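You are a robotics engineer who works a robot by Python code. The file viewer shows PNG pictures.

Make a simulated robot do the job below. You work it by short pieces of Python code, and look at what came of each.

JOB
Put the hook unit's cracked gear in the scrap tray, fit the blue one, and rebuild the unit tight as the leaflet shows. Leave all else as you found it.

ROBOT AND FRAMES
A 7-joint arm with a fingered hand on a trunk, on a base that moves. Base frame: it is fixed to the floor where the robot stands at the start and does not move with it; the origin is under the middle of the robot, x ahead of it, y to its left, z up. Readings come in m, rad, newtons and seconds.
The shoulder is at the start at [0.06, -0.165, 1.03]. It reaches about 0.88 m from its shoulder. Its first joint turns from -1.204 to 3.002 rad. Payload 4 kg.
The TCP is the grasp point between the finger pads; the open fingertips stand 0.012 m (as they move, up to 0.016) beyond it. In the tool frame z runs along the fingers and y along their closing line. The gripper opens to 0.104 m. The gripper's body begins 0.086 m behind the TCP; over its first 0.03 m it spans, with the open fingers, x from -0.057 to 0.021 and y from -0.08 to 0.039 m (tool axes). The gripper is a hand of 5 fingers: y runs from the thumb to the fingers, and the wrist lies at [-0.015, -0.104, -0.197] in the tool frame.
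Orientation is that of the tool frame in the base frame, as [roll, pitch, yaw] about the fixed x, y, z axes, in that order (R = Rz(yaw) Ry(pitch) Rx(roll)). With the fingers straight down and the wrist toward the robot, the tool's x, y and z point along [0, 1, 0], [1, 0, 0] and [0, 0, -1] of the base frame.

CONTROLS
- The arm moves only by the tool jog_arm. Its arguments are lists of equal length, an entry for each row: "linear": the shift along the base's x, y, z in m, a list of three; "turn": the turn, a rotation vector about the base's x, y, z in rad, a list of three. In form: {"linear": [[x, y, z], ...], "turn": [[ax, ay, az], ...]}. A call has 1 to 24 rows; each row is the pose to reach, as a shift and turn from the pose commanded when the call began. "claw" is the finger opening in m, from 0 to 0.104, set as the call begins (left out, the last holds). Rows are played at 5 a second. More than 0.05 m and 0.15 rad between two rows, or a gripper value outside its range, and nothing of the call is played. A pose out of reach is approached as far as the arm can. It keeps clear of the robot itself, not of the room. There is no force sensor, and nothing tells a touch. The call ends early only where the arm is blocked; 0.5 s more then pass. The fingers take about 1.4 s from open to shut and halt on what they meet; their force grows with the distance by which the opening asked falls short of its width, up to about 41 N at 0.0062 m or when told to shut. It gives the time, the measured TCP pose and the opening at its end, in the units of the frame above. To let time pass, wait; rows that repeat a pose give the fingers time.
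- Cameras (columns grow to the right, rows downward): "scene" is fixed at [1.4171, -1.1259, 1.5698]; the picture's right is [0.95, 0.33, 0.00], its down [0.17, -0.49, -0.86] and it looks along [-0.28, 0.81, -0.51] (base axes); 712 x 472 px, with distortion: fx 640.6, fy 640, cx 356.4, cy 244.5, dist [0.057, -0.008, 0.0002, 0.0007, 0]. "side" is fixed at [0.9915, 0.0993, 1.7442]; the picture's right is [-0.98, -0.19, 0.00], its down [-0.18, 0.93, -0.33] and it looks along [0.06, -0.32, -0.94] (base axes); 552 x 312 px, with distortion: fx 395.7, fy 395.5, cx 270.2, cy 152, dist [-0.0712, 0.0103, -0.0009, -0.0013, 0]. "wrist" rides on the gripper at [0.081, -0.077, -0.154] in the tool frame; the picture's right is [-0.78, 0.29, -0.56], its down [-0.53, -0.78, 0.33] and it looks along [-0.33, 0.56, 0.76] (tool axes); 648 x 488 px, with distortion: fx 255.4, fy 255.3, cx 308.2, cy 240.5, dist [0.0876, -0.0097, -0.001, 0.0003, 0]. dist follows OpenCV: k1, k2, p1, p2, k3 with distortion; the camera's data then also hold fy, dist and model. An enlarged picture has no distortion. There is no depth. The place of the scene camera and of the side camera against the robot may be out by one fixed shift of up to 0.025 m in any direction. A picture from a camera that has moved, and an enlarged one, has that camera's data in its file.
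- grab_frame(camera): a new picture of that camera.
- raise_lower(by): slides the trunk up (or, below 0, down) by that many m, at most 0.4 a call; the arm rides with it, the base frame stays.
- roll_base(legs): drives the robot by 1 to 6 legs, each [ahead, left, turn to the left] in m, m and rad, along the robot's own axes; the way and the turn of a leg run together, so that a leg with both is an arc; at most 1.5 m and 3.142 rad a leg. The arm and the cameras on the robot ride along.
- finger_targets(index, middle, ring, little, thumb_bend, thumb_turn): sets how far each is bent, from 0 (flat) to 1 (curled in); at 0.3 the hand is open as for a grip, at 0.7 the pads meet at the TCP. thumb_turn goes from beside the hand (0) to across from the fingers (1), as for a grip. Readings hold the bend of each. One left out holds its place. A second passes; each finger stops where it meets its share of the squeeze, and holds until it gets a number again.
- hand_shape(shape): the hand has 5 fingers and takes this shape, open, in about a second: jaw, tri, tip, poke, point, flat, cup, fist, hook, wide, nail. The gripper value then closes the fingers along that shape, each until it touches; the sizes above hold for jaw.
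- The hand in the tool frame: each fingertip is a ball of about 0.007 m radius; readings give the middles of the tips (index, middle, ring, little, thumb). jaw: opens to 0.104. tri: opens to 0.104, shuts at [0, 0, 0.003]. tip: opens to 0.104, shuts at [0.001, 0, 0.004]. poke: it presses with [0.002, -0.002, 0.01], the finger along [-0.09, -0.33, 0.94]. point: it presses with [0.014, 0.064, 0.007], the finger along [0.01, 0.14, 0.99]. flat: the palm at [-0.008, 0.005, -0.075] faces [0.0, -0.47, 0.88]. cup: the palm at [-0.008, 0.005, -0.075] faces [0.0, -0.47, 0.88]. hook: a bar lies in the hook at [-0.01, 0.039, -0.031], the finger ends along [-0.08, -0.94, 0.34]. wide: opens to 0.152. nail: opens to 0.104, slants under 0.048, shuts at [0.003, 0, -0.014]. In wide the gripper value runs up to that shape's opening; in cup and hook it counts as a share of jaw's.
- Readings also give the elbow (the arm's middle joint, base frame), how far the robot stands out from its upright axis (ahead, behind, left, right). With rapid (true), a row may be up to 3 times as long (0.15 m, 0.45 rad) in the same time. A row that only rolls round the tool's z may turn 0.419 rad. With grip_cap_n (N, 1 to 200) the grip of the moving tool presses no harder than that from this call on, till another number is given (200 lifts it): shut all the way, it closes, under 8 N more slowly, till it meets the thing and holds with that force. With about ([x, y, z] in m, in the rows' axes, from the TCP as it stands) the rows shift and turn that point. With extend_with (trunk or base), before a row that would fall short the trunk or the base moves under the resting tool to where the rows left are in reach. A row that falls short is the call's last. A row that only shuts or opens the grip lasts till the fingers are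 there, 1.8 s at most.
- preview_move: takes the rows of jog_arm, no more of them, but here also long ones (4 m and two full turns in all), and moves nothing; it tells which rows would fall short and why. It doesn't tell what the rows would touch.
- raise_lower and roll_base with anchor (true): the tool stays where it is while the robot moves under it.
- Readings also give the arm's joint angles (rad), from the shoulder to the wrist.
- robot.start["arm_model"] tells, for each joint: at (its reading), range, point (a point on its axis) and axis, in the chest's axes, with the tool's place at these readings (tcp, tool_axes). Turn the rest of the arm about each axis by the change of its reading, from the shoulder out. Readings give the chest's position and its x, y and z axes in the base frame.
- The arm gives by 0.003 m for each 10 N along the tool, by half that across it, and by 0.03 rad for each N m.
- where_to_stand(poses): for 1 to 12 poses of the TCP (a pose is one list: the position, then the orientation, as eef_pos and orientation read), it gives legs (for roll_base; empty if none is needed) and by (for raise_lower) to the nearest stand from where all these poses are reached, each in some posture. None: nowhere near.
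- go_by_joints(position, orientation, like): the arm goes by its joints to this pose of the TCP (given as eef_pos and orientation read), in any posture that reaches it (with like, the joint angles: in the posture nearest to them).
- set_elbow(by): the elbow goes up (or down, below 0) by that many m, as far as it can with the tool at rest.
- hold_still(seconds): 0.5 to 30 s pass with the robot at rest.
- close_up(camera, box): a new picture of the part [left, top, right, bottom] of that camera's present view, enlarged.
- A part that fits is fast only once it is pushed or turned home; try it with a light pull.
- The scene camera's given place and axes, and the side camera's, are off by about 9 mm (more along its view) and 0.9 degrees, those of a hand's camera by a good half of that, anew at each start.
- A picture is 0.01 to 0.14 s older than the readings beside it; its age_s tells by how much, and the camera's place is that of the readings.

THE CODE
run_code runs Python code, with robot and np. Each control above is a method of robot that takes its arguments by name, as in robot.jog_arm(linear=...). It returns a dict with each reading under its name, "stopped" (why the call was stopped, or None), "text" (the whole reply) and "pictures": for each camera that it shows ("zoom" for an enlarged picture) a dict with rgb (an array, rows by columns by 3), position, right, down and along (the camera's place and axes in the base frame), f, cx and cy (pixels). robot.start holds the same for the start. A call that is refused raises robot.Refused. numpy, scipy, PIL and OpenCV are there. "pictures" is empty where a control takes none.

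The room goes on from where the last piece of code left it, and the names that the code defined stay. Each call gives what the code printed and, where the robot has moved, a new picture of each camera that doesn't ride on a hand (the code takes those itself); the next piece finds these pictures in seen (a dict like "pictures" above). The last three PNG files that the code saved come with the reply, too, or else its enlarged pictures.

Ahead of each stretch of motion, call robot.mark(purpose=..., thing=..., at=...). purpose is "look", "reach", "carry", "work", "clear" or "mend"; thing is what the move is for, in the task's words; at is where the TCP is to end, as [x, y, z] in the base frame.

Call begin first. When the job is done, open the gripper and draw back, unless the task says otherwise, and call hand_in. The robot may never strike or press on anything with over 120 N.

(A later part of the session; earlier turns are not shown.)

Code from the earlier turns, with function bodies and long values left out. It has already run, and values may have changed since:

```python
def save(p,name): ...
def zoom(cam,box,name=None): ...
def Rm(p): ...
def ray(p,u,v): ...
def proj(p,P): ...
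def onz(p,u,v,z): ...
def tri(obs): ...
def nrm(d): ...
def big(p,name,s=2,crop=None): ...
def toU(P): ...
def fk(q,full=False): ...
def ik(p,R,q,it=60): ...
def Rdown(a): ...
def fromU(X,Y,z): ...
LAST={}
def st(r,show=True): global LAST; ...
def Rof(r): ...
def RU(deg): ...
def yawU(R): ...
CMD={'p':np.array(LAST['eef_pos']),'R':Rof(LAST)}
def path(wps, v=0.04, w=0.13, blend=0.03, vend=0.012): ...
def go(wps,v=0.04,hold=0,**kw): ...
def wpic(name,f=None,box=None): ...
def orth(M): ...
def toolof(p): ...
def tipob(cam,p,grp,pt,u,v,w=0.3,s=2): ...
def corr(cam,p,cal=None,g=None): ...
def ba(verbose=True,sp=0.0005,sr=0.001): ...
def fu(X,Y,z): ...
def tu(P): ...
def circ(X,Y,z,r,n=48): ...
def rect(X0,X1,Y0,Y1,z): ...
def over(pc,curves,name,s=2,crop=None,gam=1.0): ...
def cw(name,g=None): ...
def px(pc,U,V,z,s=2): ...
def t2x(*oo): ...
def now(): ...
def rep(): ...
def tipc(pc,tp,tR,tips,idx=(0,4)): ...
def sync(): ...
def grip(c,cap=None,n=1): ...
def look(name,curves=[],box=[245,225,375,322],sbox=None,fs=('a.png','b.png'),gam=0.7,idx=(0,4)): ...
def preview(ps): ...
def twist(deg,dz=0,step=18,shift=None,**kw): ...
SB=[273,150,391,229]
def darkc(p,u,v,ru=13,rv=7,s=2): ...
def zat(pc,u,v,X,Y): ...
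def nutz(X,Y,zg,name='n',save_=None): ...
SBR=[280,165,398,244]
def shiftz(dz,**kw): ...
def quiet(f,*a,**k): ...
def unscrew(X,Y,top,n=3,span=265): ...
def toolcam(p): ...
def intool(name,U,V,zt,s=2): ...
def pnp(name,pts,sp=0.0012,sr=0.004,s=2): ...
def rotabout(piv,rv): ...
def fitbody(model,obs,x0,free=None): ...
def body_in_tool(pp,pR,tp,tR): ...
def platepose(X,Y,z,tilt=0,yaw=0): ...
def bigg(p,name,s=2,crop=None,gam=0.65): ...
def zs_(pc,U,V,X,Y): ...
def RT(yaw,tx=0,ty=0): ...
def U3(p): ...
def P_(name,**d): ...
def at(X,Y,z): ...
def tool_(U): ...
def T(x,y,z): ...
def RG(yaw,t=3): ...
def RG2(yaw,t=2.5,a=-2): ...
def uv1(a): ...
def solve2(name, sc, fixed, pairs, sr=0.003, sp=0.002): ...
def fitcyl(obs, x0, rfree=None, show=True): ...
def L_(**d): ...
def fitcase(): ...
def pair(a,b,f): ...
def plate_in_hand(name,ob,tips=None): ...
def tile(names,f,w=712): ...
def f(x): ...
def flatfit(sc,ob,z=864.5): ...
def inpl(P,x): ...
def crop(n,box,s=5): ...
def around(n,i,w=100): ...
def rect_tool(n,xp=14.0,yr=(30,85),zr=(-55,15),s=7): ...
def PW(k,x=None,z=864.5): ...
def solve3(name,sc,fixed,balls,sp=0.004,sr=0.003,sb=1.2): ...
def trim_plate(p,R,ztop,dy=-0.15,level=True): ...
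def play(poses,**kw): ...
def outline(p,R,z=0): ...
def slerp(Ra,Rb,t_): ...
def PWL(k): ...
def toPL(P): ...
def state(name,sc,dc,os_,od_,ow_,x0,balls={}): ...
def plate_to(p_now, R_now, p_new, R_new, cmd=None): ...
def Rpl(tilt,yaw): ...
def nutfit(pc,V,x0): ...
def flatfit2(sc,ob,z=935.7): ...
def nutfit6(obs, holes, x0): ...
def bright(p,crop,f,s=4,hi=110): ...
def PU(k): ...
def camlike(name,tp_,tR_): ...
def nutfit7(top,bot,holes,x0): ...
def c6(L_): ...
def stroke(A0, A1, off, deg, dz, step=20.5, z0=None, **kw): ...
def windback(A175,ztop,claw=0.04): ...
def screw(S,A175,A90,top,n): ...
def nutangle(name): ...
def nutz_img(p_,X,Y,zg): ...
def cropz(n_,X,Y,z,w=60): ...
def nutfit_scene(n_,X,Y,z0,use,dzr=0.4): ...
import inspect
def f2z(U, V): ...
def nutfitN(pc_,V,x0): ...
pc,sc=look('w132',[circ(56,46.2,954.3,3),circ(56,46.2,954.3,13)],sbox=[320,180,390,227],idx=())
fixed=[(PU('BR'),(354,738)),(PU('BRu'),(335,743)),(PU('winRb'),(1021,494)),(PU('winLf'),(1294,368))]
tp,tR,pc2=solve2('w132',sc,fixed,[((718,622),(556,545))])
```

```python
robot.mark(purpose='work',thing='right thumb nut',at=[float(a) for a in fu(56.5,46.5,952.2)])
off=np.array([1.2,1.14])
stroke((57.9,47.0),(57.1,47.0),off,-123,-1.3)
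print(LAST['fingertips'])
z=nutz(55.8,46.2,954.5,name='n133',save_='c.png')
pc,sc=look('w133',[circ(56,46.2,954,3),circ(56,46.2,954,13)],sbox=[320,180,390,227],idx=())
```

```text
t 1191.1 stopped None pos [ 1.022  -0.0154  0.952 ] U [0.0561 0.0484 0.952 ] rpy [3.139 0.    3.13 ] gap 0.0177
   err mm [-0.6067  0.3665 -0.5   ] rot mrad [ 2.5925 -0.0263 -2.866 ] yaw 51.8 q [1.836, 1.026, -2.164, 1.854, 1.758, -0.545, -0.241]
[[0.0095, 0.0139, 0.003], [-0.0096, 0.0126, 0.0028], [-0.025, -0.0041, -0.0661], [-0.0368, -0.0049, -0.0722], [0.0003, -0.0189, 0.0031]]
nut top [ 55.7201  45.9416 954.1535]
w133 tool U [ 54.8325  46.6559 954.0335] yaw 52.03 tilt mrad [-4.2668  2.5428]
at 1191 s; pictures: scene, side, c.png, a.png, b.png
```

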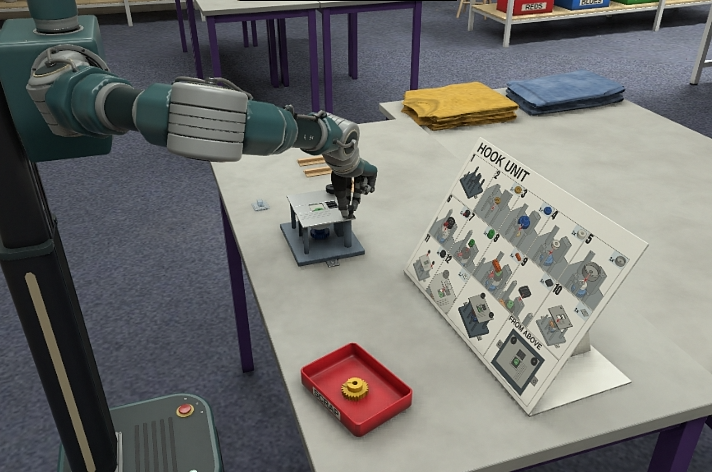

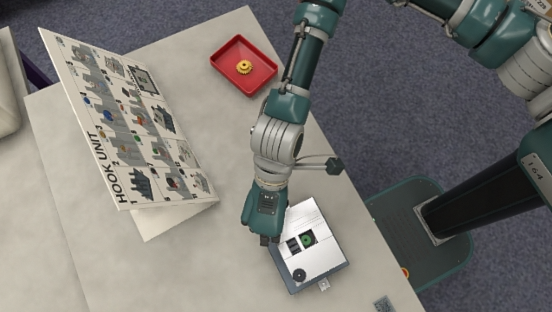

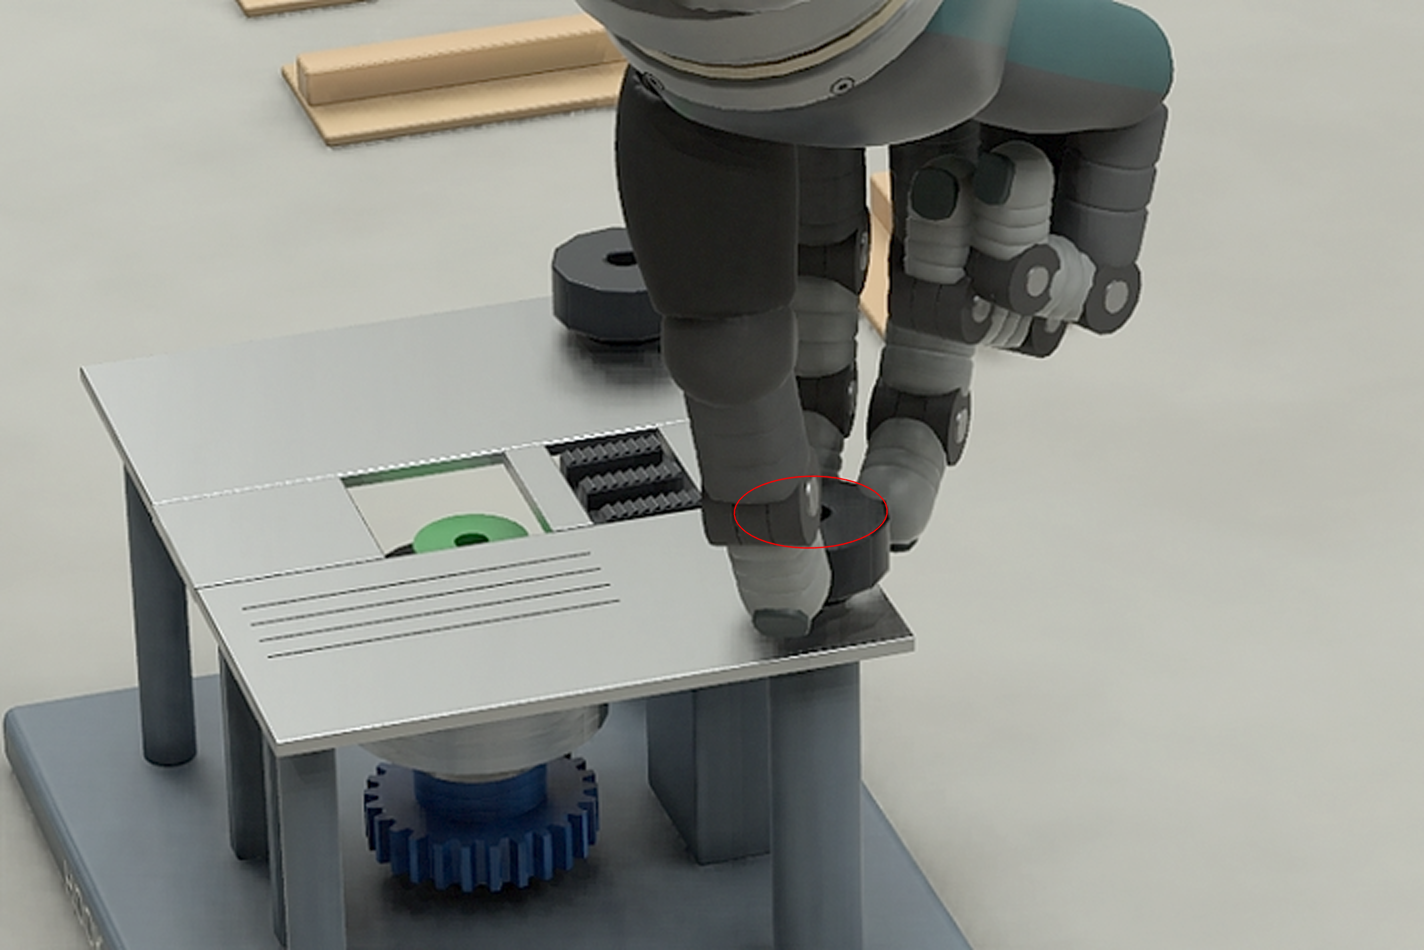

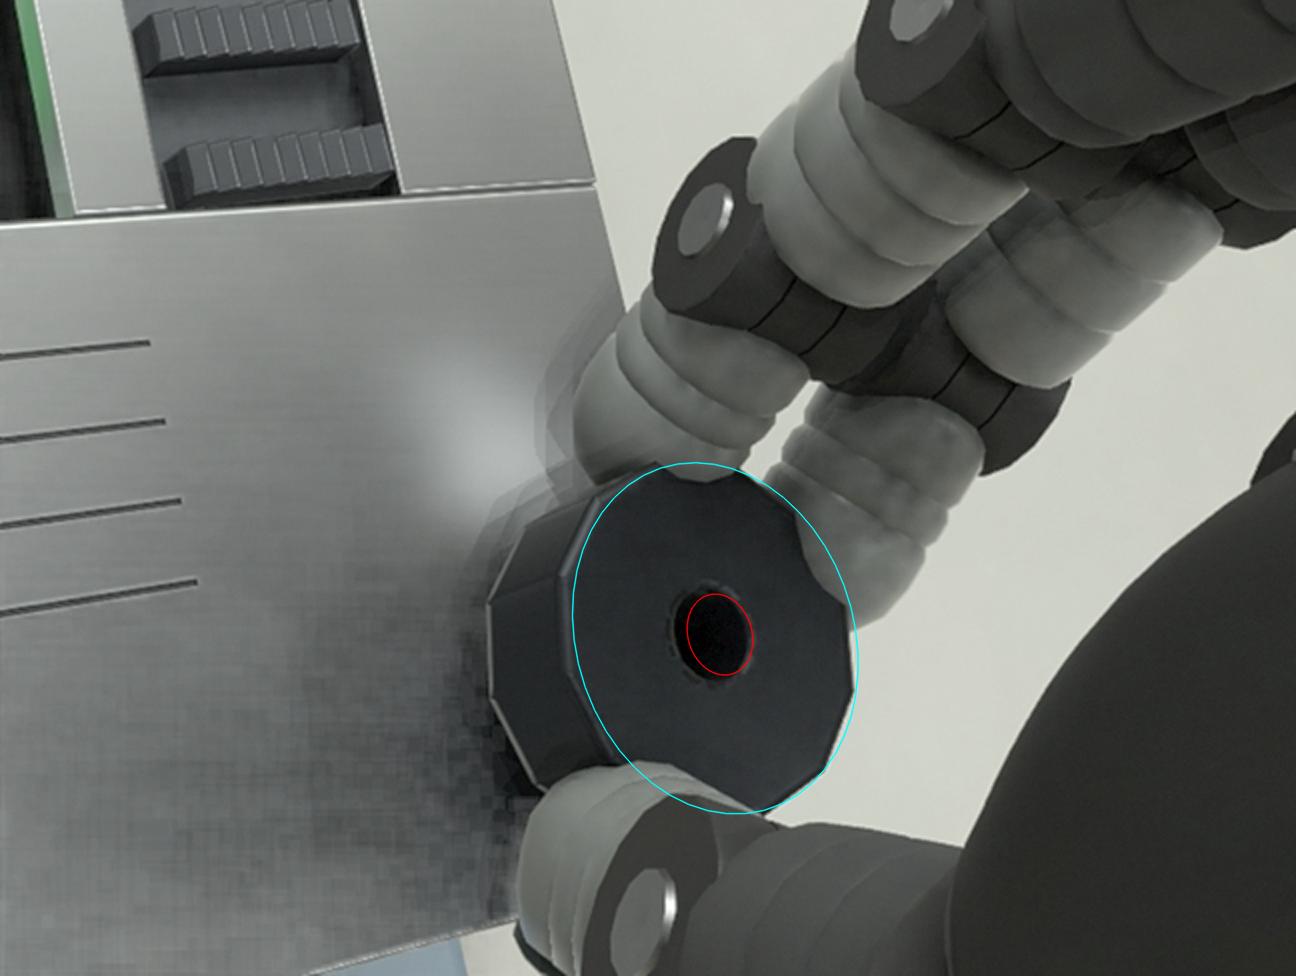

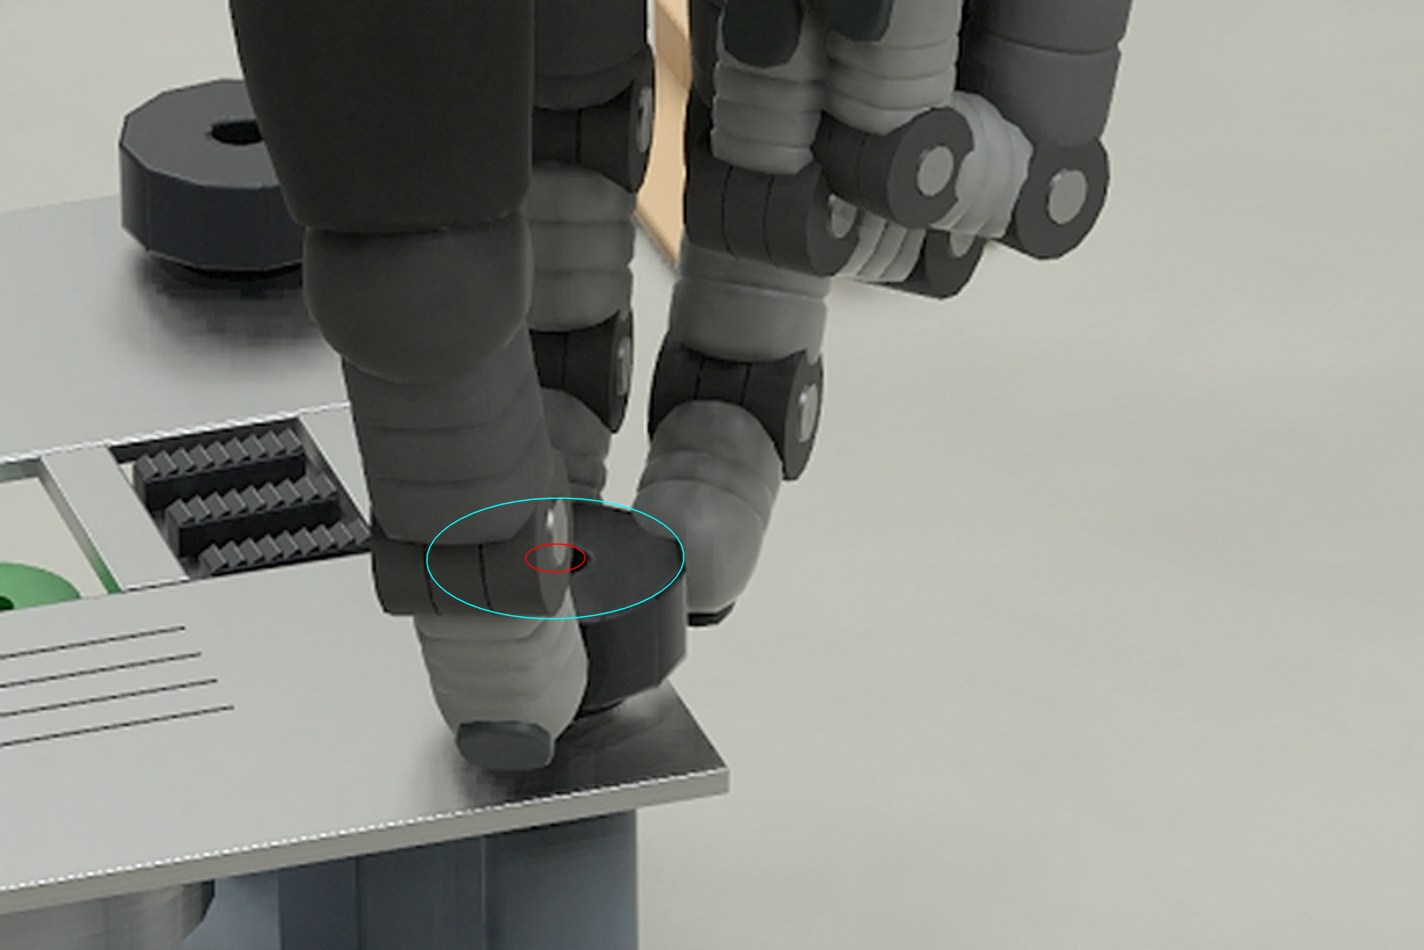

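```python
off2=np.array([57.1,47.0])-tu(CMD['p'])[:2];print(off2)
stroke((57.1,47.0),(56.7,47.0),off2,-142,-0.7)
print(LAST['fingertips'],tu(CMD['p']))
z=nutz(55.8,46.2,953.5,name='n134',save_='c.png')
pc,sc=look('w134',[circ(56,46.2,953.5,3),circ(56,46.2,953.5,13)],sbox=[320,180,390,227],idx=())
```

```text
[ 0.3025 -1.6273]
t 1193.3 stopped None pos [ 1.0198 -0.0173  0.9517] U [0.0563 0.0455 0.9517] rpy [ 3.138 -0.007  0.654] gap 0.0166
   err mm [-1.3418  1.031  -0.1   ] rot mrad [ 1.4092 -7.7409 -0.511 ] yaw -90.0 q [1.567, 0.569, -1.813, 1.705, 1.25, -1.918, 2.69]
[[0.008, 0.0151, 0.0042], [-0.0096, 0.0126, 0.0028], [-0.025, -0.0041, -0.0661], [-0.0368, -0.0049, -0.0722], [-0.0002, -0.0183, 0.0027]] [ 57.9402  45.9039 951.8   ]
nut top [ 55.2214  44.3186 953.7943]
w134 tool U [ 57.6344  44.7577 953.1205] yaw -90.02 tilt mrad [3.9591 7.3006]
at 1193 s; pictures: scene, side, c.png, a.png, b.png
```

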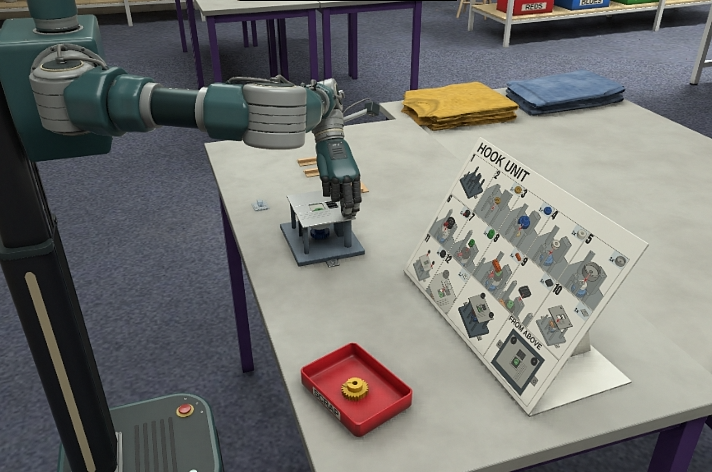

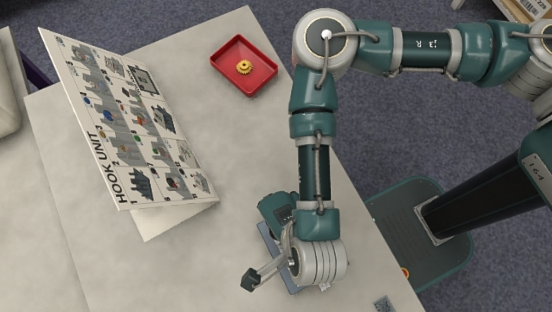

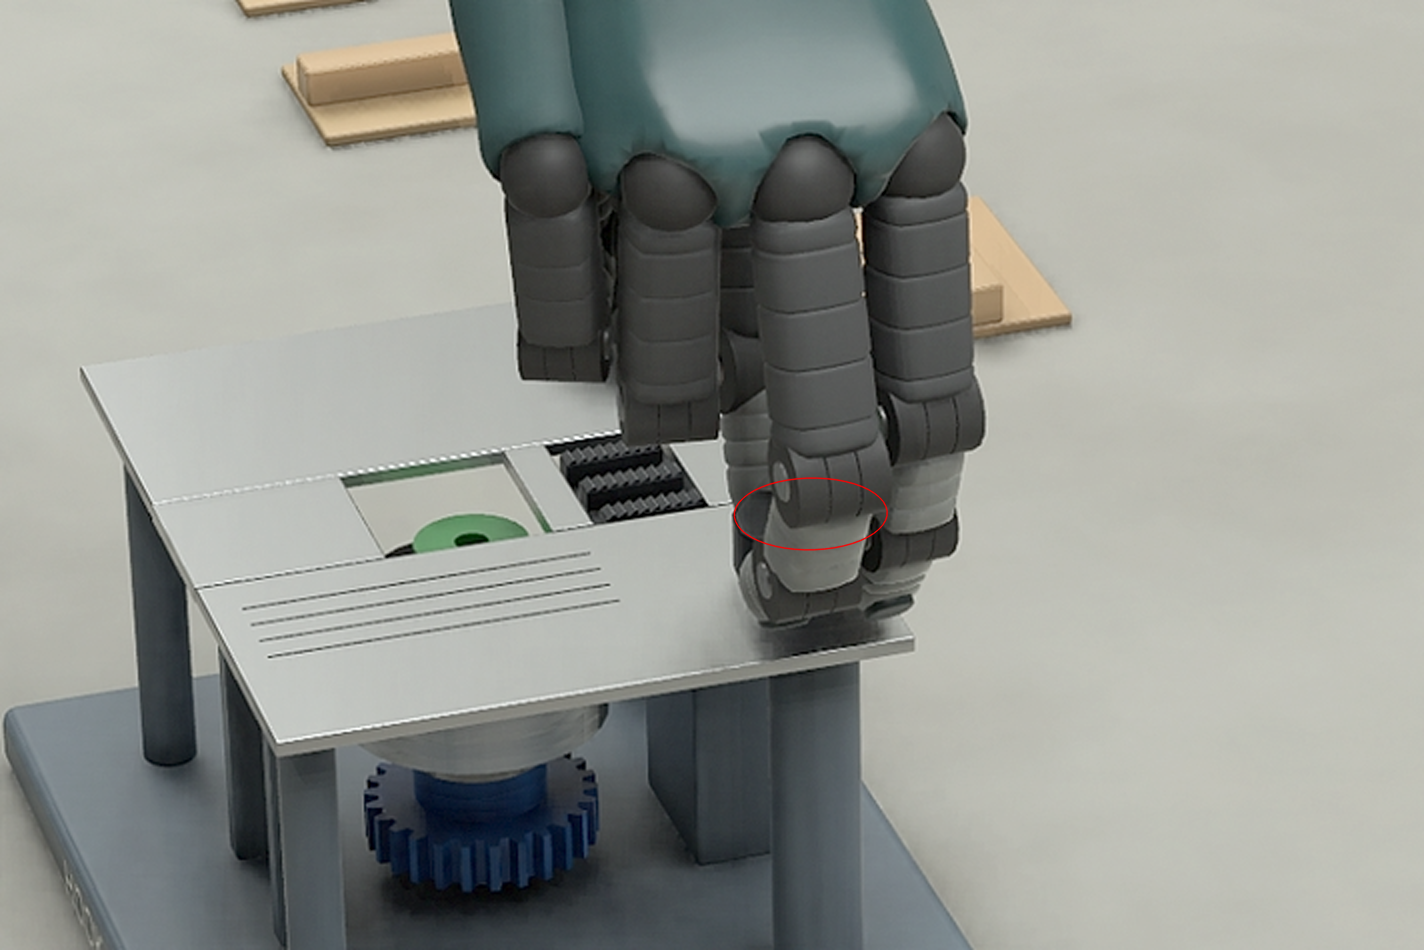

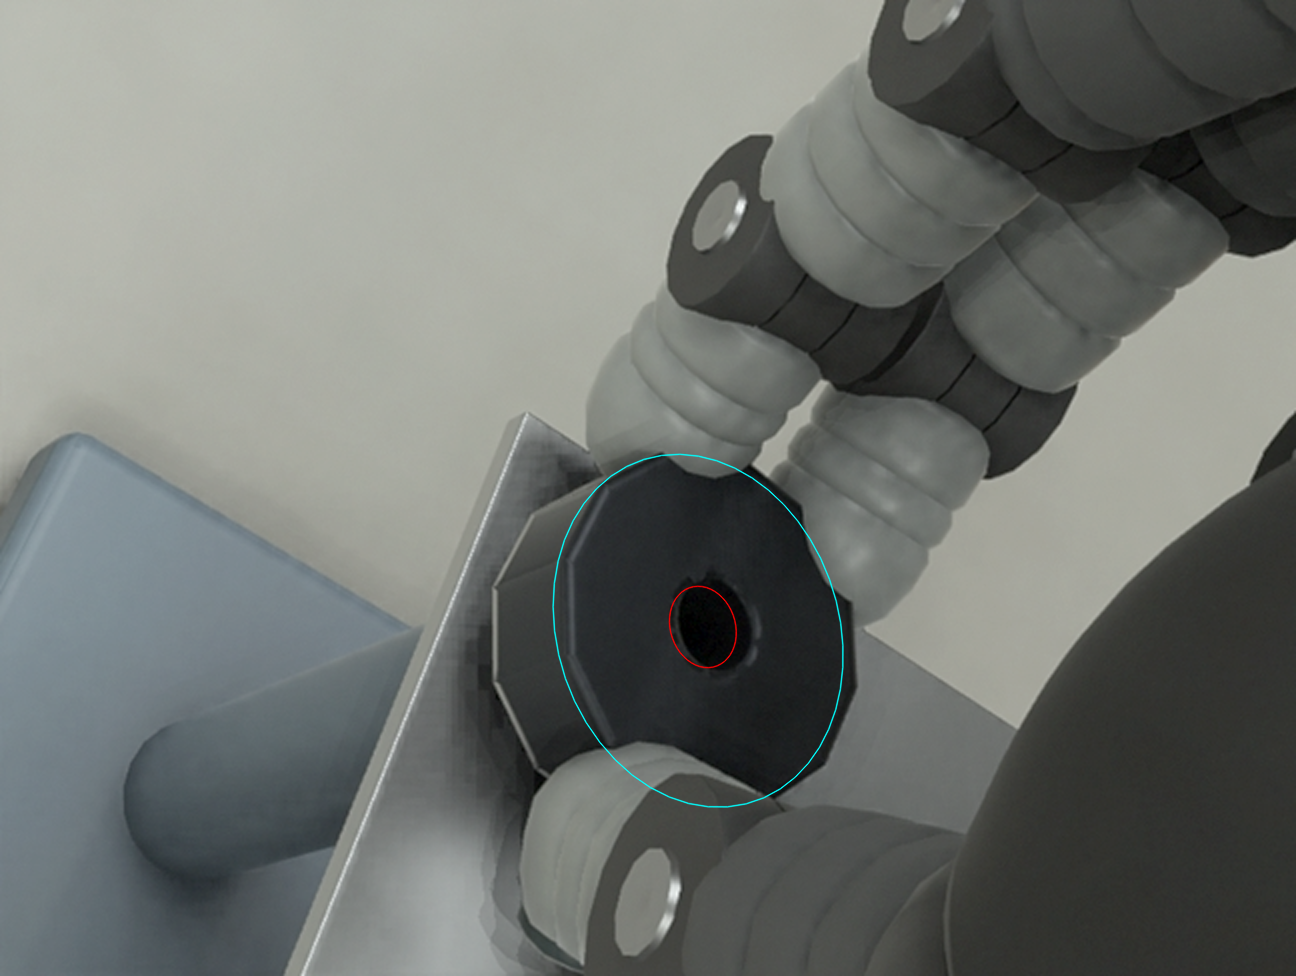

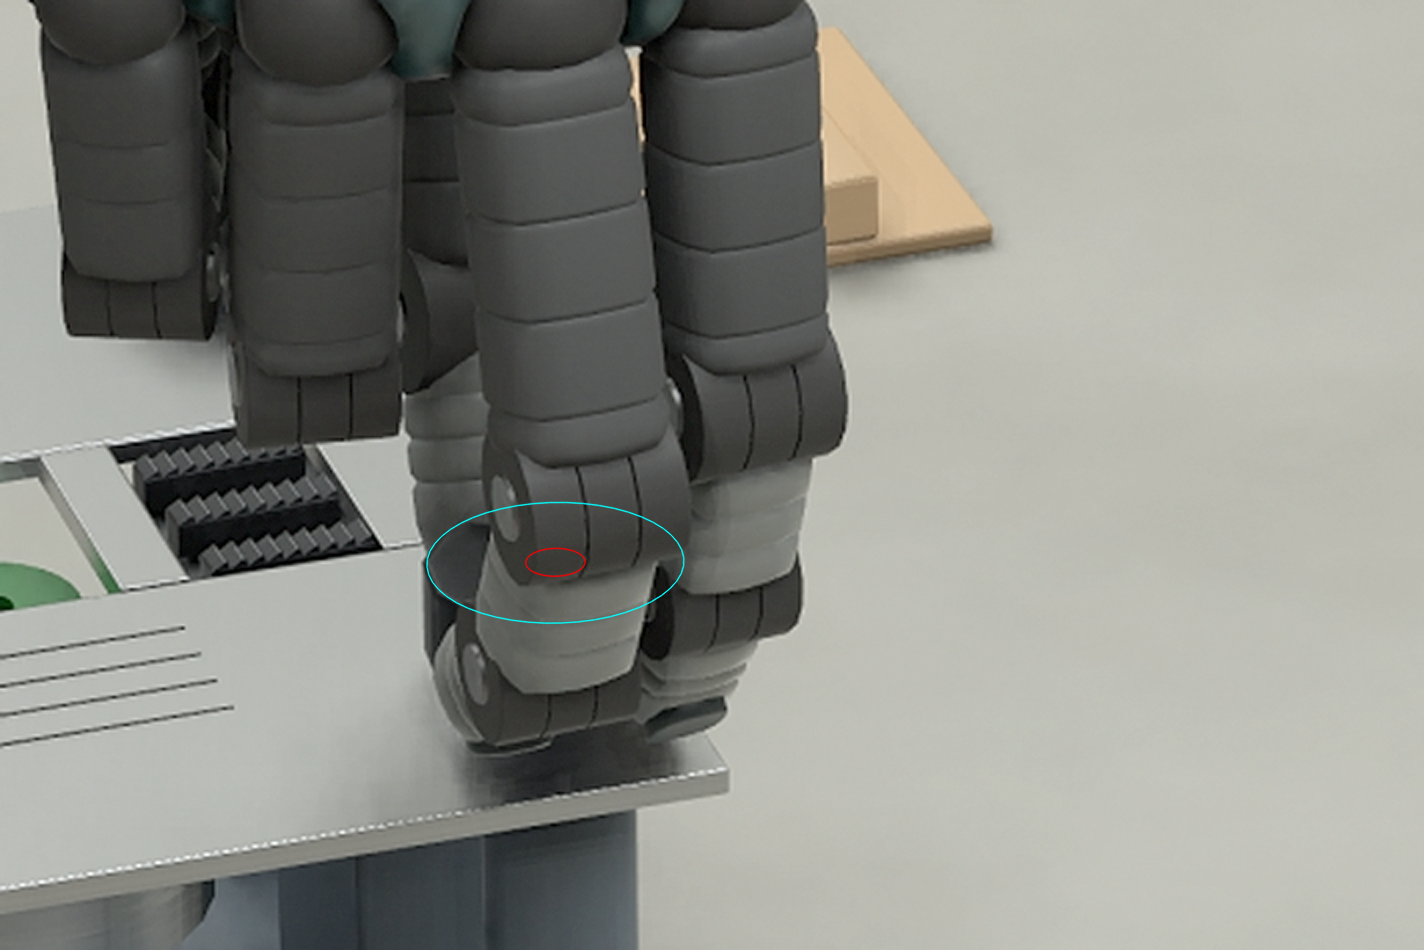

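```python
A175R=(57.4,46.9);A90R=(56.8,46.9)
robot.mark(purpose='work',thing='right thumb nut',at=[float(a) for a in fu(57.0,46.9,950)])
res=screw((55.8,46.2),A175R,A90R,953.5,5);print(res,tu(CMD['p']),yawU(CMD['R']))
pc,sc=look('w135',[circ(56,46.2,res[0],3),circ(56,46.2,res[0],13)],sbox=[320,180,390,227],idx=())
```

```text
nut top [ 55.815   46.2484 953.438 ]
   tips [  8.5  13.9   3.8  -9.   14.9   3.6  -2.3 -16.5   3.1]
nut top [ 55.8197  46.2636 952.6969]
   tips [ 10.2  11.7   4.1  -9.4  15.    4.   -0.3 -17.9   3.1]
nut top [ 55.8141  46.2456 951.9745]
   tips [  8.7  13.9   2.9  -8.4  16.2   4.2  -1.8 -16.1   1.9]
nut top [ 55.8034  46.211  951.2575]
   tips [ 10.   13.9   4.3  -9.3  14.4   4.2  -0.4 -17.1   1.6]
nut top [ 55.805   46.216  950.5434]
(np.float64(950.5434145518118), True) [ 57.4     46.9    950.2214] -185.0
w135 tool U [ 56.0382  44.1736 951.2038] yaw -184.8 tilt mrad [-8.6895 -8.9987]
at 1239 s; pictures: scene, side, a.png, b.png
```

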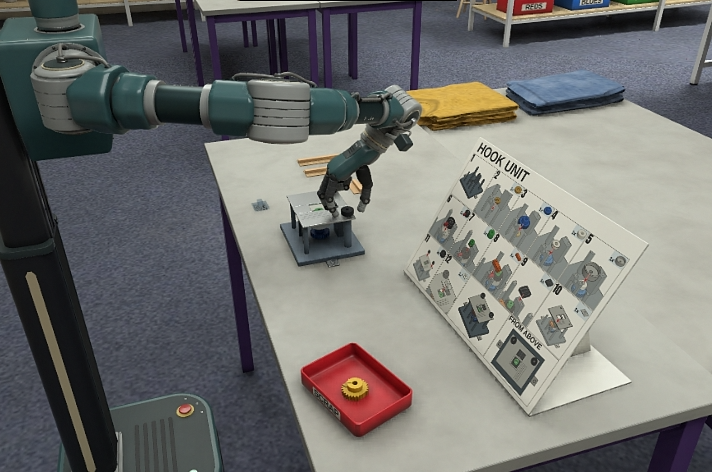

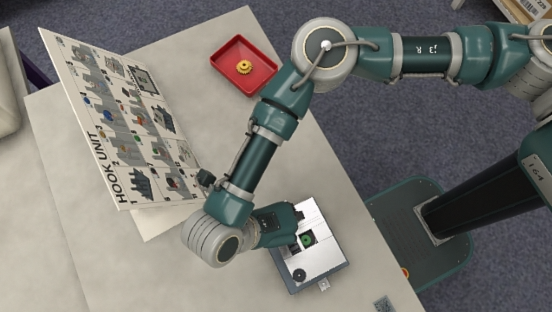

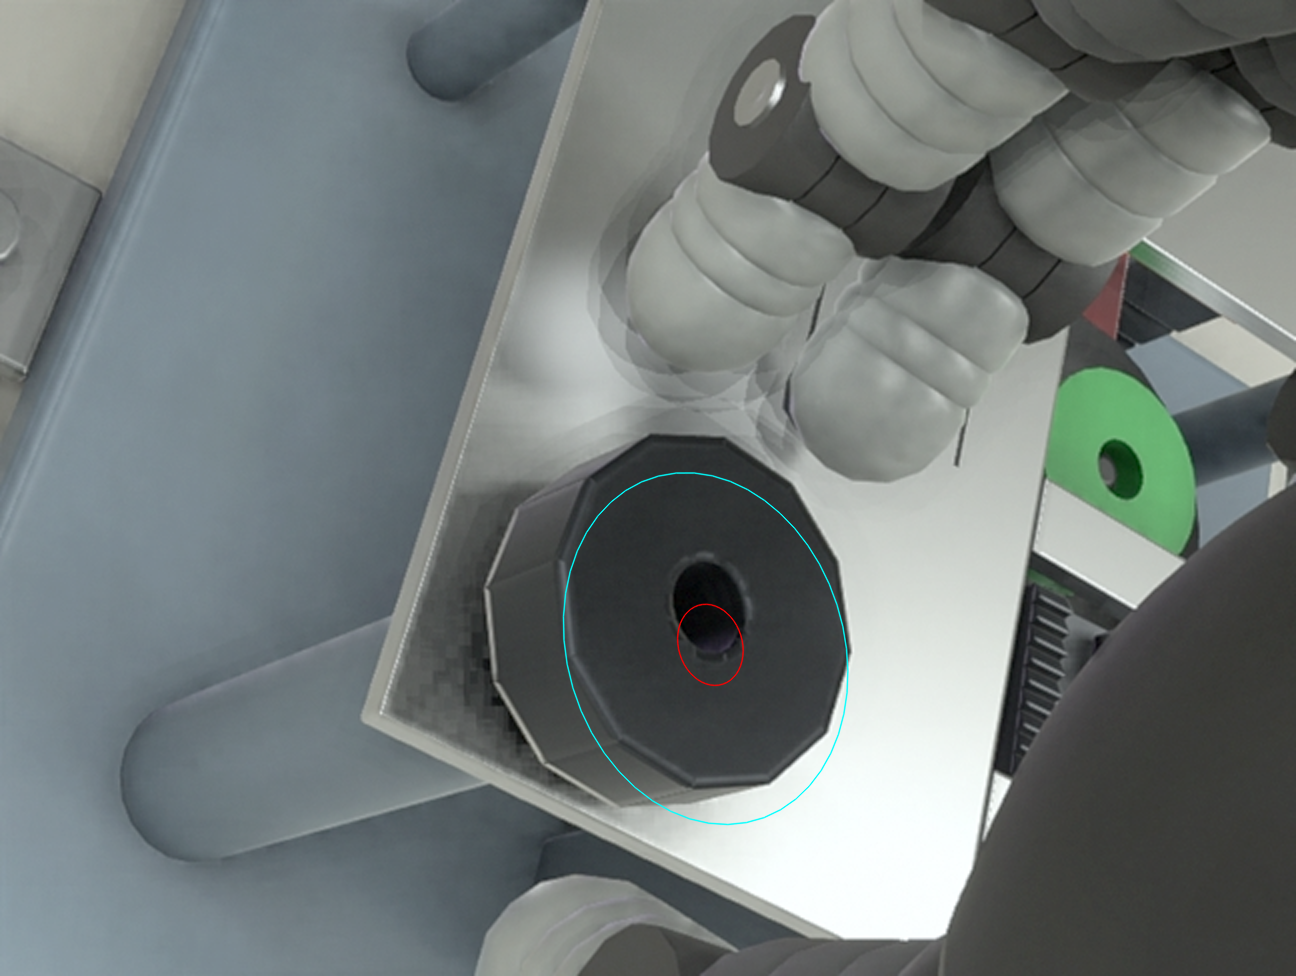

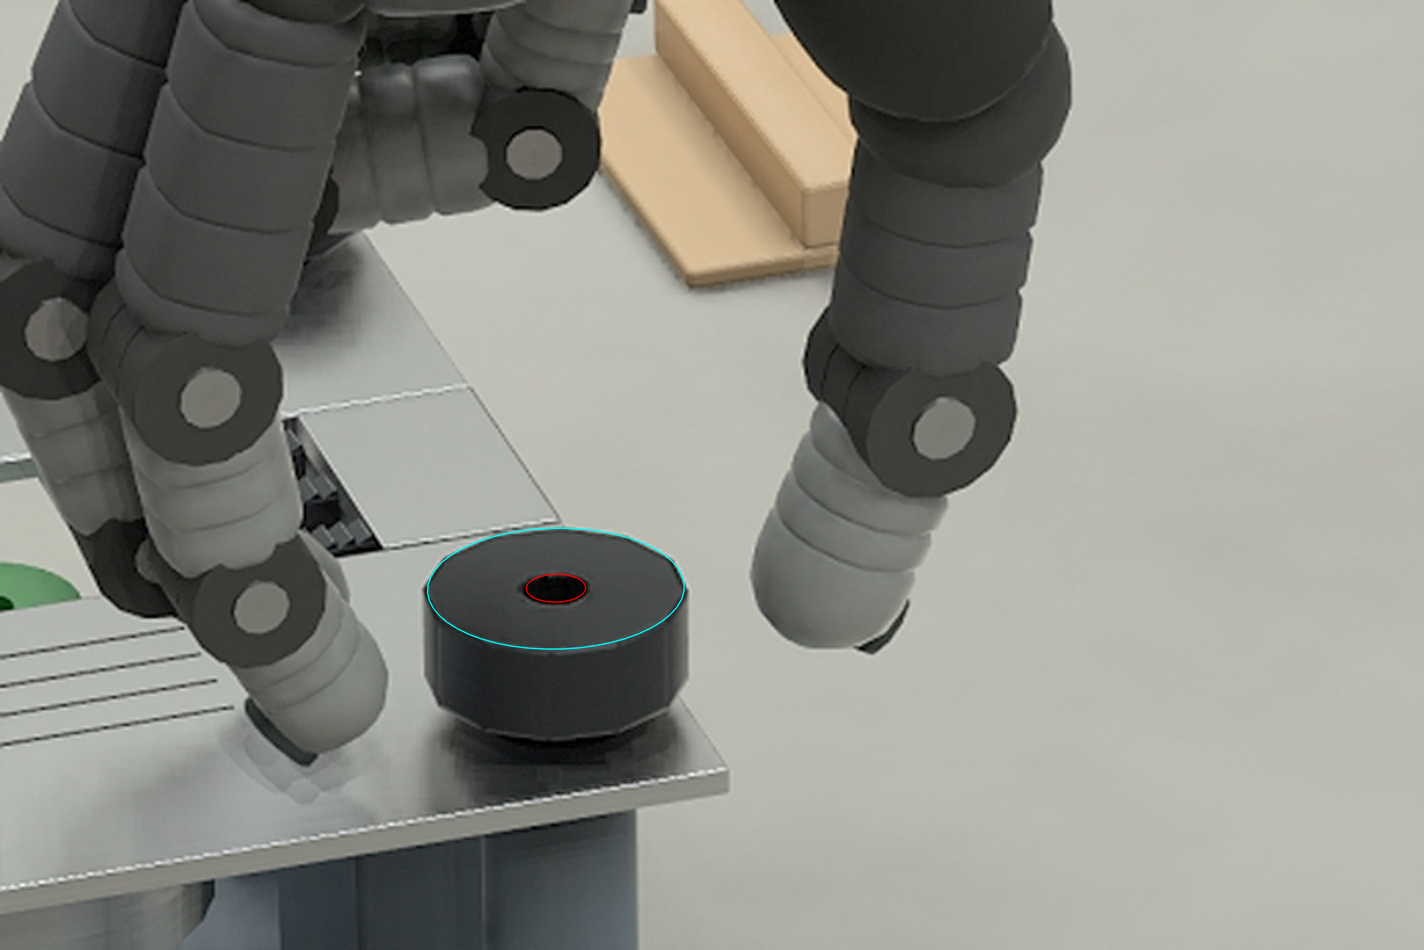

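```python
grip(0.0,cap=32)
wpic('t0',box=[245,225,375,322])
stroke(A175R,A90R,[0,0],-205,-0.9)
wpic('t1',box=[245,225,375,322]);print(LAST['fingertips'])
for n_ in ['t0','t1']: print(n_,nutangle(n_))
tile(['t0','t1'],'a.png',2)
```

```text
t 1241.9 stopped None pos [ 1.0208 -0.0151  0.9491] U [0.0552 0.0476 0.9491] rpy [ 3.134  0.002 -1.004] gap 0.0188
   err mm [-0.8032  2.196  -1.1214] rot mrad [-2.3911  7.4787 -0.4281] yaw -185.0 q [1.574, 0.527, -1.861, 1.159, 2.103, -1.813, -2.452]
   tips [  8.6  16.6   3.9  -9.   15.2   3.4 -24.4  -5.2 -64.9 -37.   -5.2 -70.1  -0.4 -16.4   1.8]
t 1244.8 stopped None pos [ 1.0199 -0.0162  0.9488] U [0.0555 0.0462 0.9488] rpy [ 3.14  -0.006  1.705] gap 0.0163
   err mm [-1.3379  0.62   -0.5214] rot mrad [ 6.1579 -0.7857  3.2992] yaw -29.8 q [1.497, 0.86, -1.775, 2.058, 0.761, -1.499, 1.822]
[[0.0088, 0.0156, 0.0031], [-0.009, 0.0152, 0.0034], [-0.0252, -0.0042, -0.0651], [-0.0368, -0.0061, -0.0714], [-0.0057, -0.0145, 0.0002]]
t0 vertex angle in tool 26.5 rms 0.552 hand yaw -29.7 tips [  8.8  15.6   3.1  -9.   15.2   3.4  -5.7 -14.5   0.2]
t0 26.5
t1 vertex angle in tool 27.0 rms 0.594 hand yaw -29.7 tips [  8.8  15.6   3.1  -9.   15.2   3.4  -5.7 -14.5   0.2]
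t1 27.0
at 1245 s; pictures: scene, side
```

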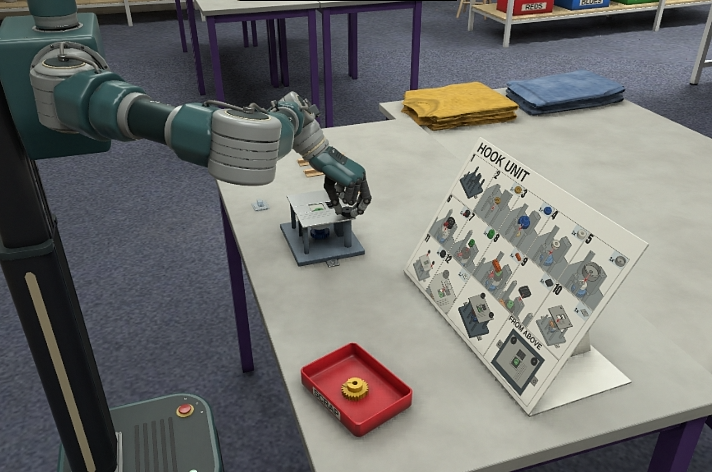

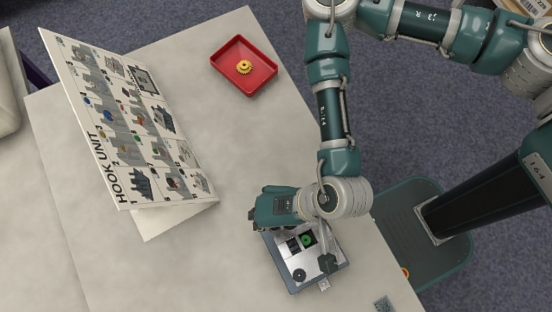

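```python
z=nutz(55.8,46.2,950.1,name='n136',save_='c.png')
pc,sc=look('w136',[circ(56,46.2,z,3),circ(56,46.2,z,13)],sbox=[320,180,390,227],idx=(0,1,4))
```

```text
nut top [ 55.8022  46.207  950.0382]
w136 tool U [ 56.0473  45.468  949.7758] yaw -29.75 tilt mrad [-4.291  5.134]
at 1245 s; pictures: c.png, a.png, b.png
```

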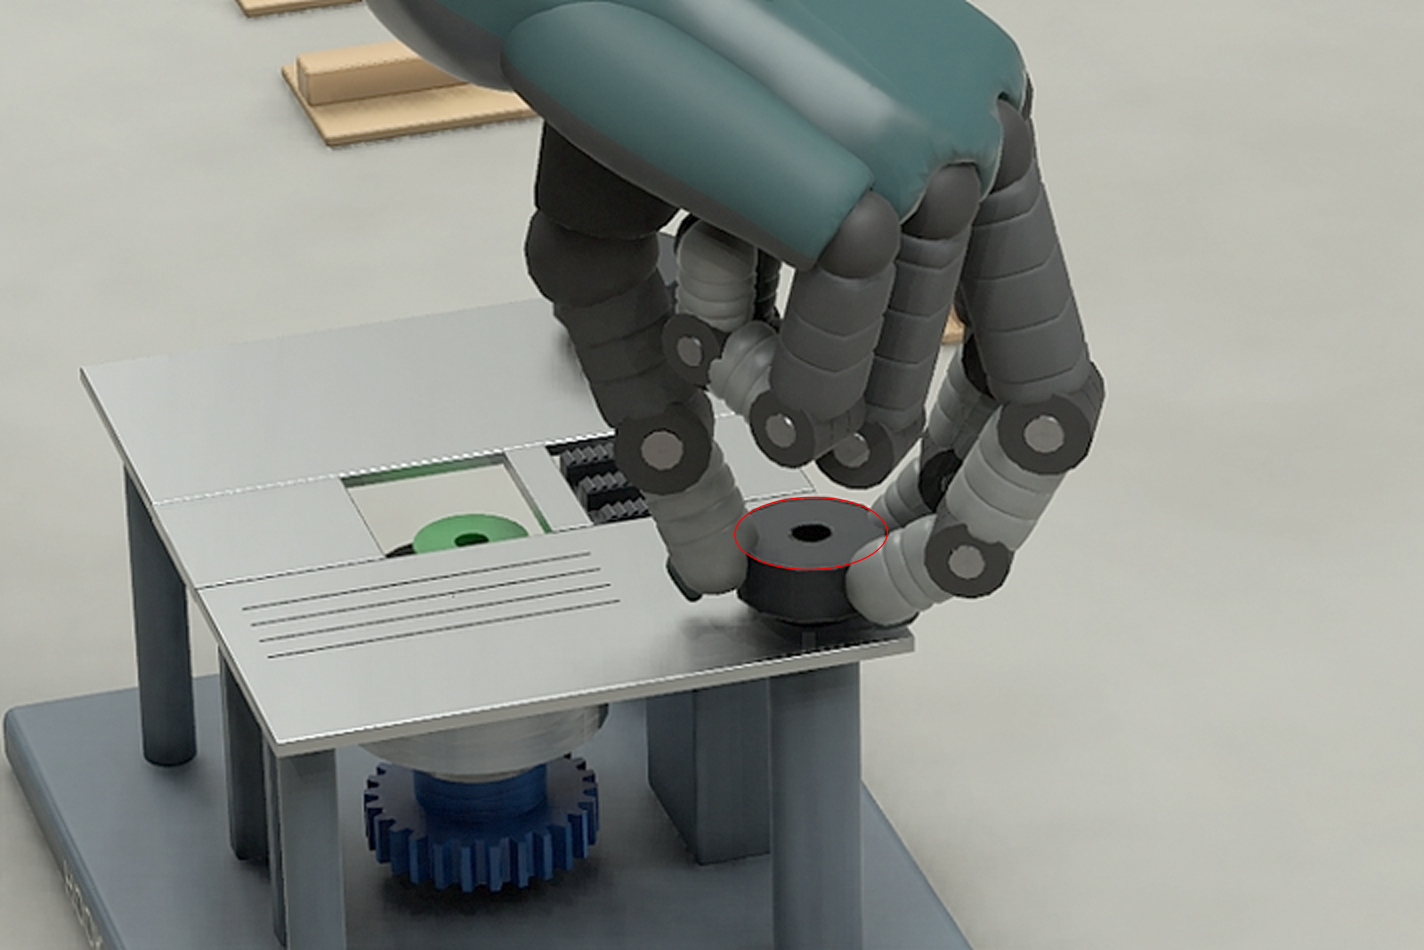

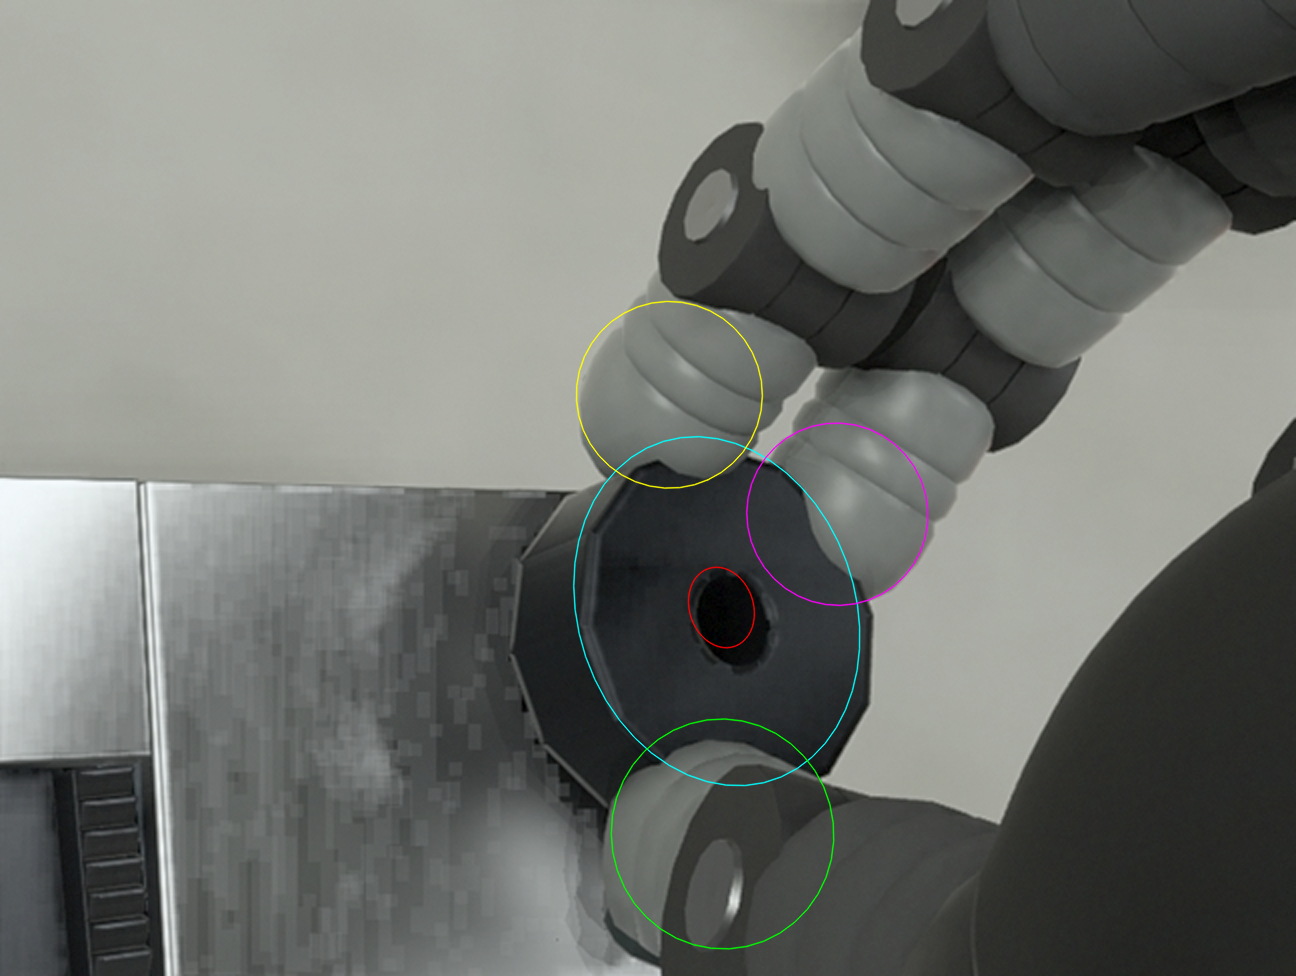

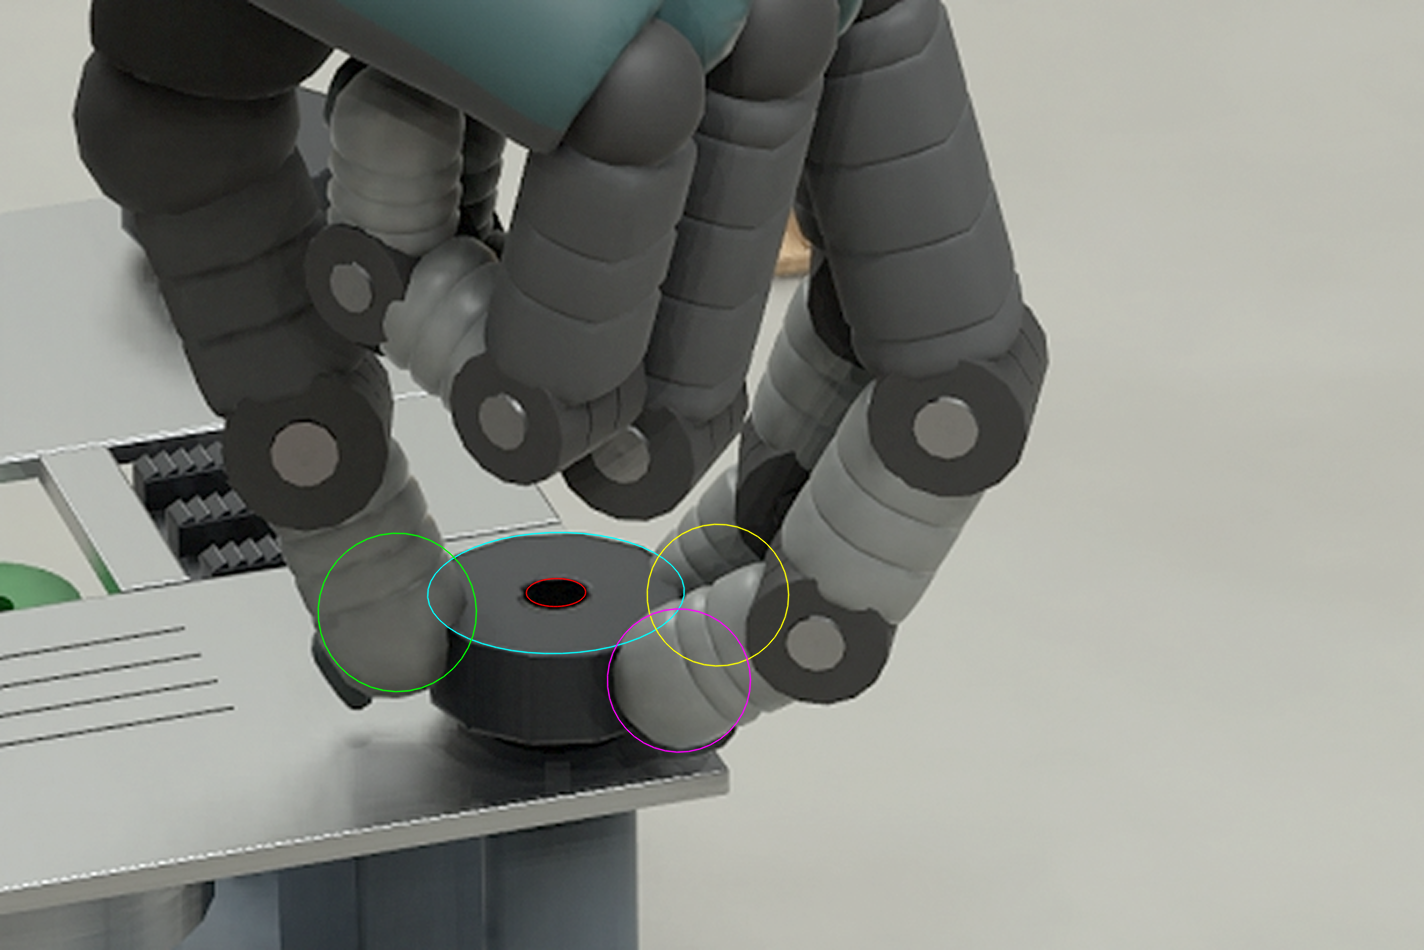

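```python
stroke(A90R,A90R,[0,0],-40,-0.1,step=10)
print(LAST['fingertips'])
z=nutz(55.8,46.2,950.0,name='n137',save_='c.png')
pc,sc=look('w137',[circ(56,46.2,z,3),circ(56,46.2,z,13)],sbox=[320,180,390,227],idx=(0,1,4))
```

```text
t 1246.0 stopped None pos [ 1.0205 -0.0161  0.9479] U [0.0558 0.0468 0.9479] rpy [ 3.135 -0.003  1.021] gap 0.0162
   err mm [-0.7379  0.72   -1.3214] rot mrad [-0.9495 -7.1807 17.4257] yaw -69.0 q [1.494, 0.653, -1.749, 1.852, 1.007, -1.862, 2.391]
[[0.0066, 0.0148, 0.0038], [-0.009, 0.0152, 0.0034], [-0.0252, -0.0042, -0.0651], [-0.0368, -0.0061, -0.0714], [-0.0059, -0.0156, 0.0023]]
nut top [ 55.7875  46.1597 949.9404]
w137 tool U [ 57.1324  47.3456 951.1345] yaw -68.88 tilt mrad [6.9709 3.7306]
at 1246 s; pictures: scene, side, c.png, a.png, b.png
```

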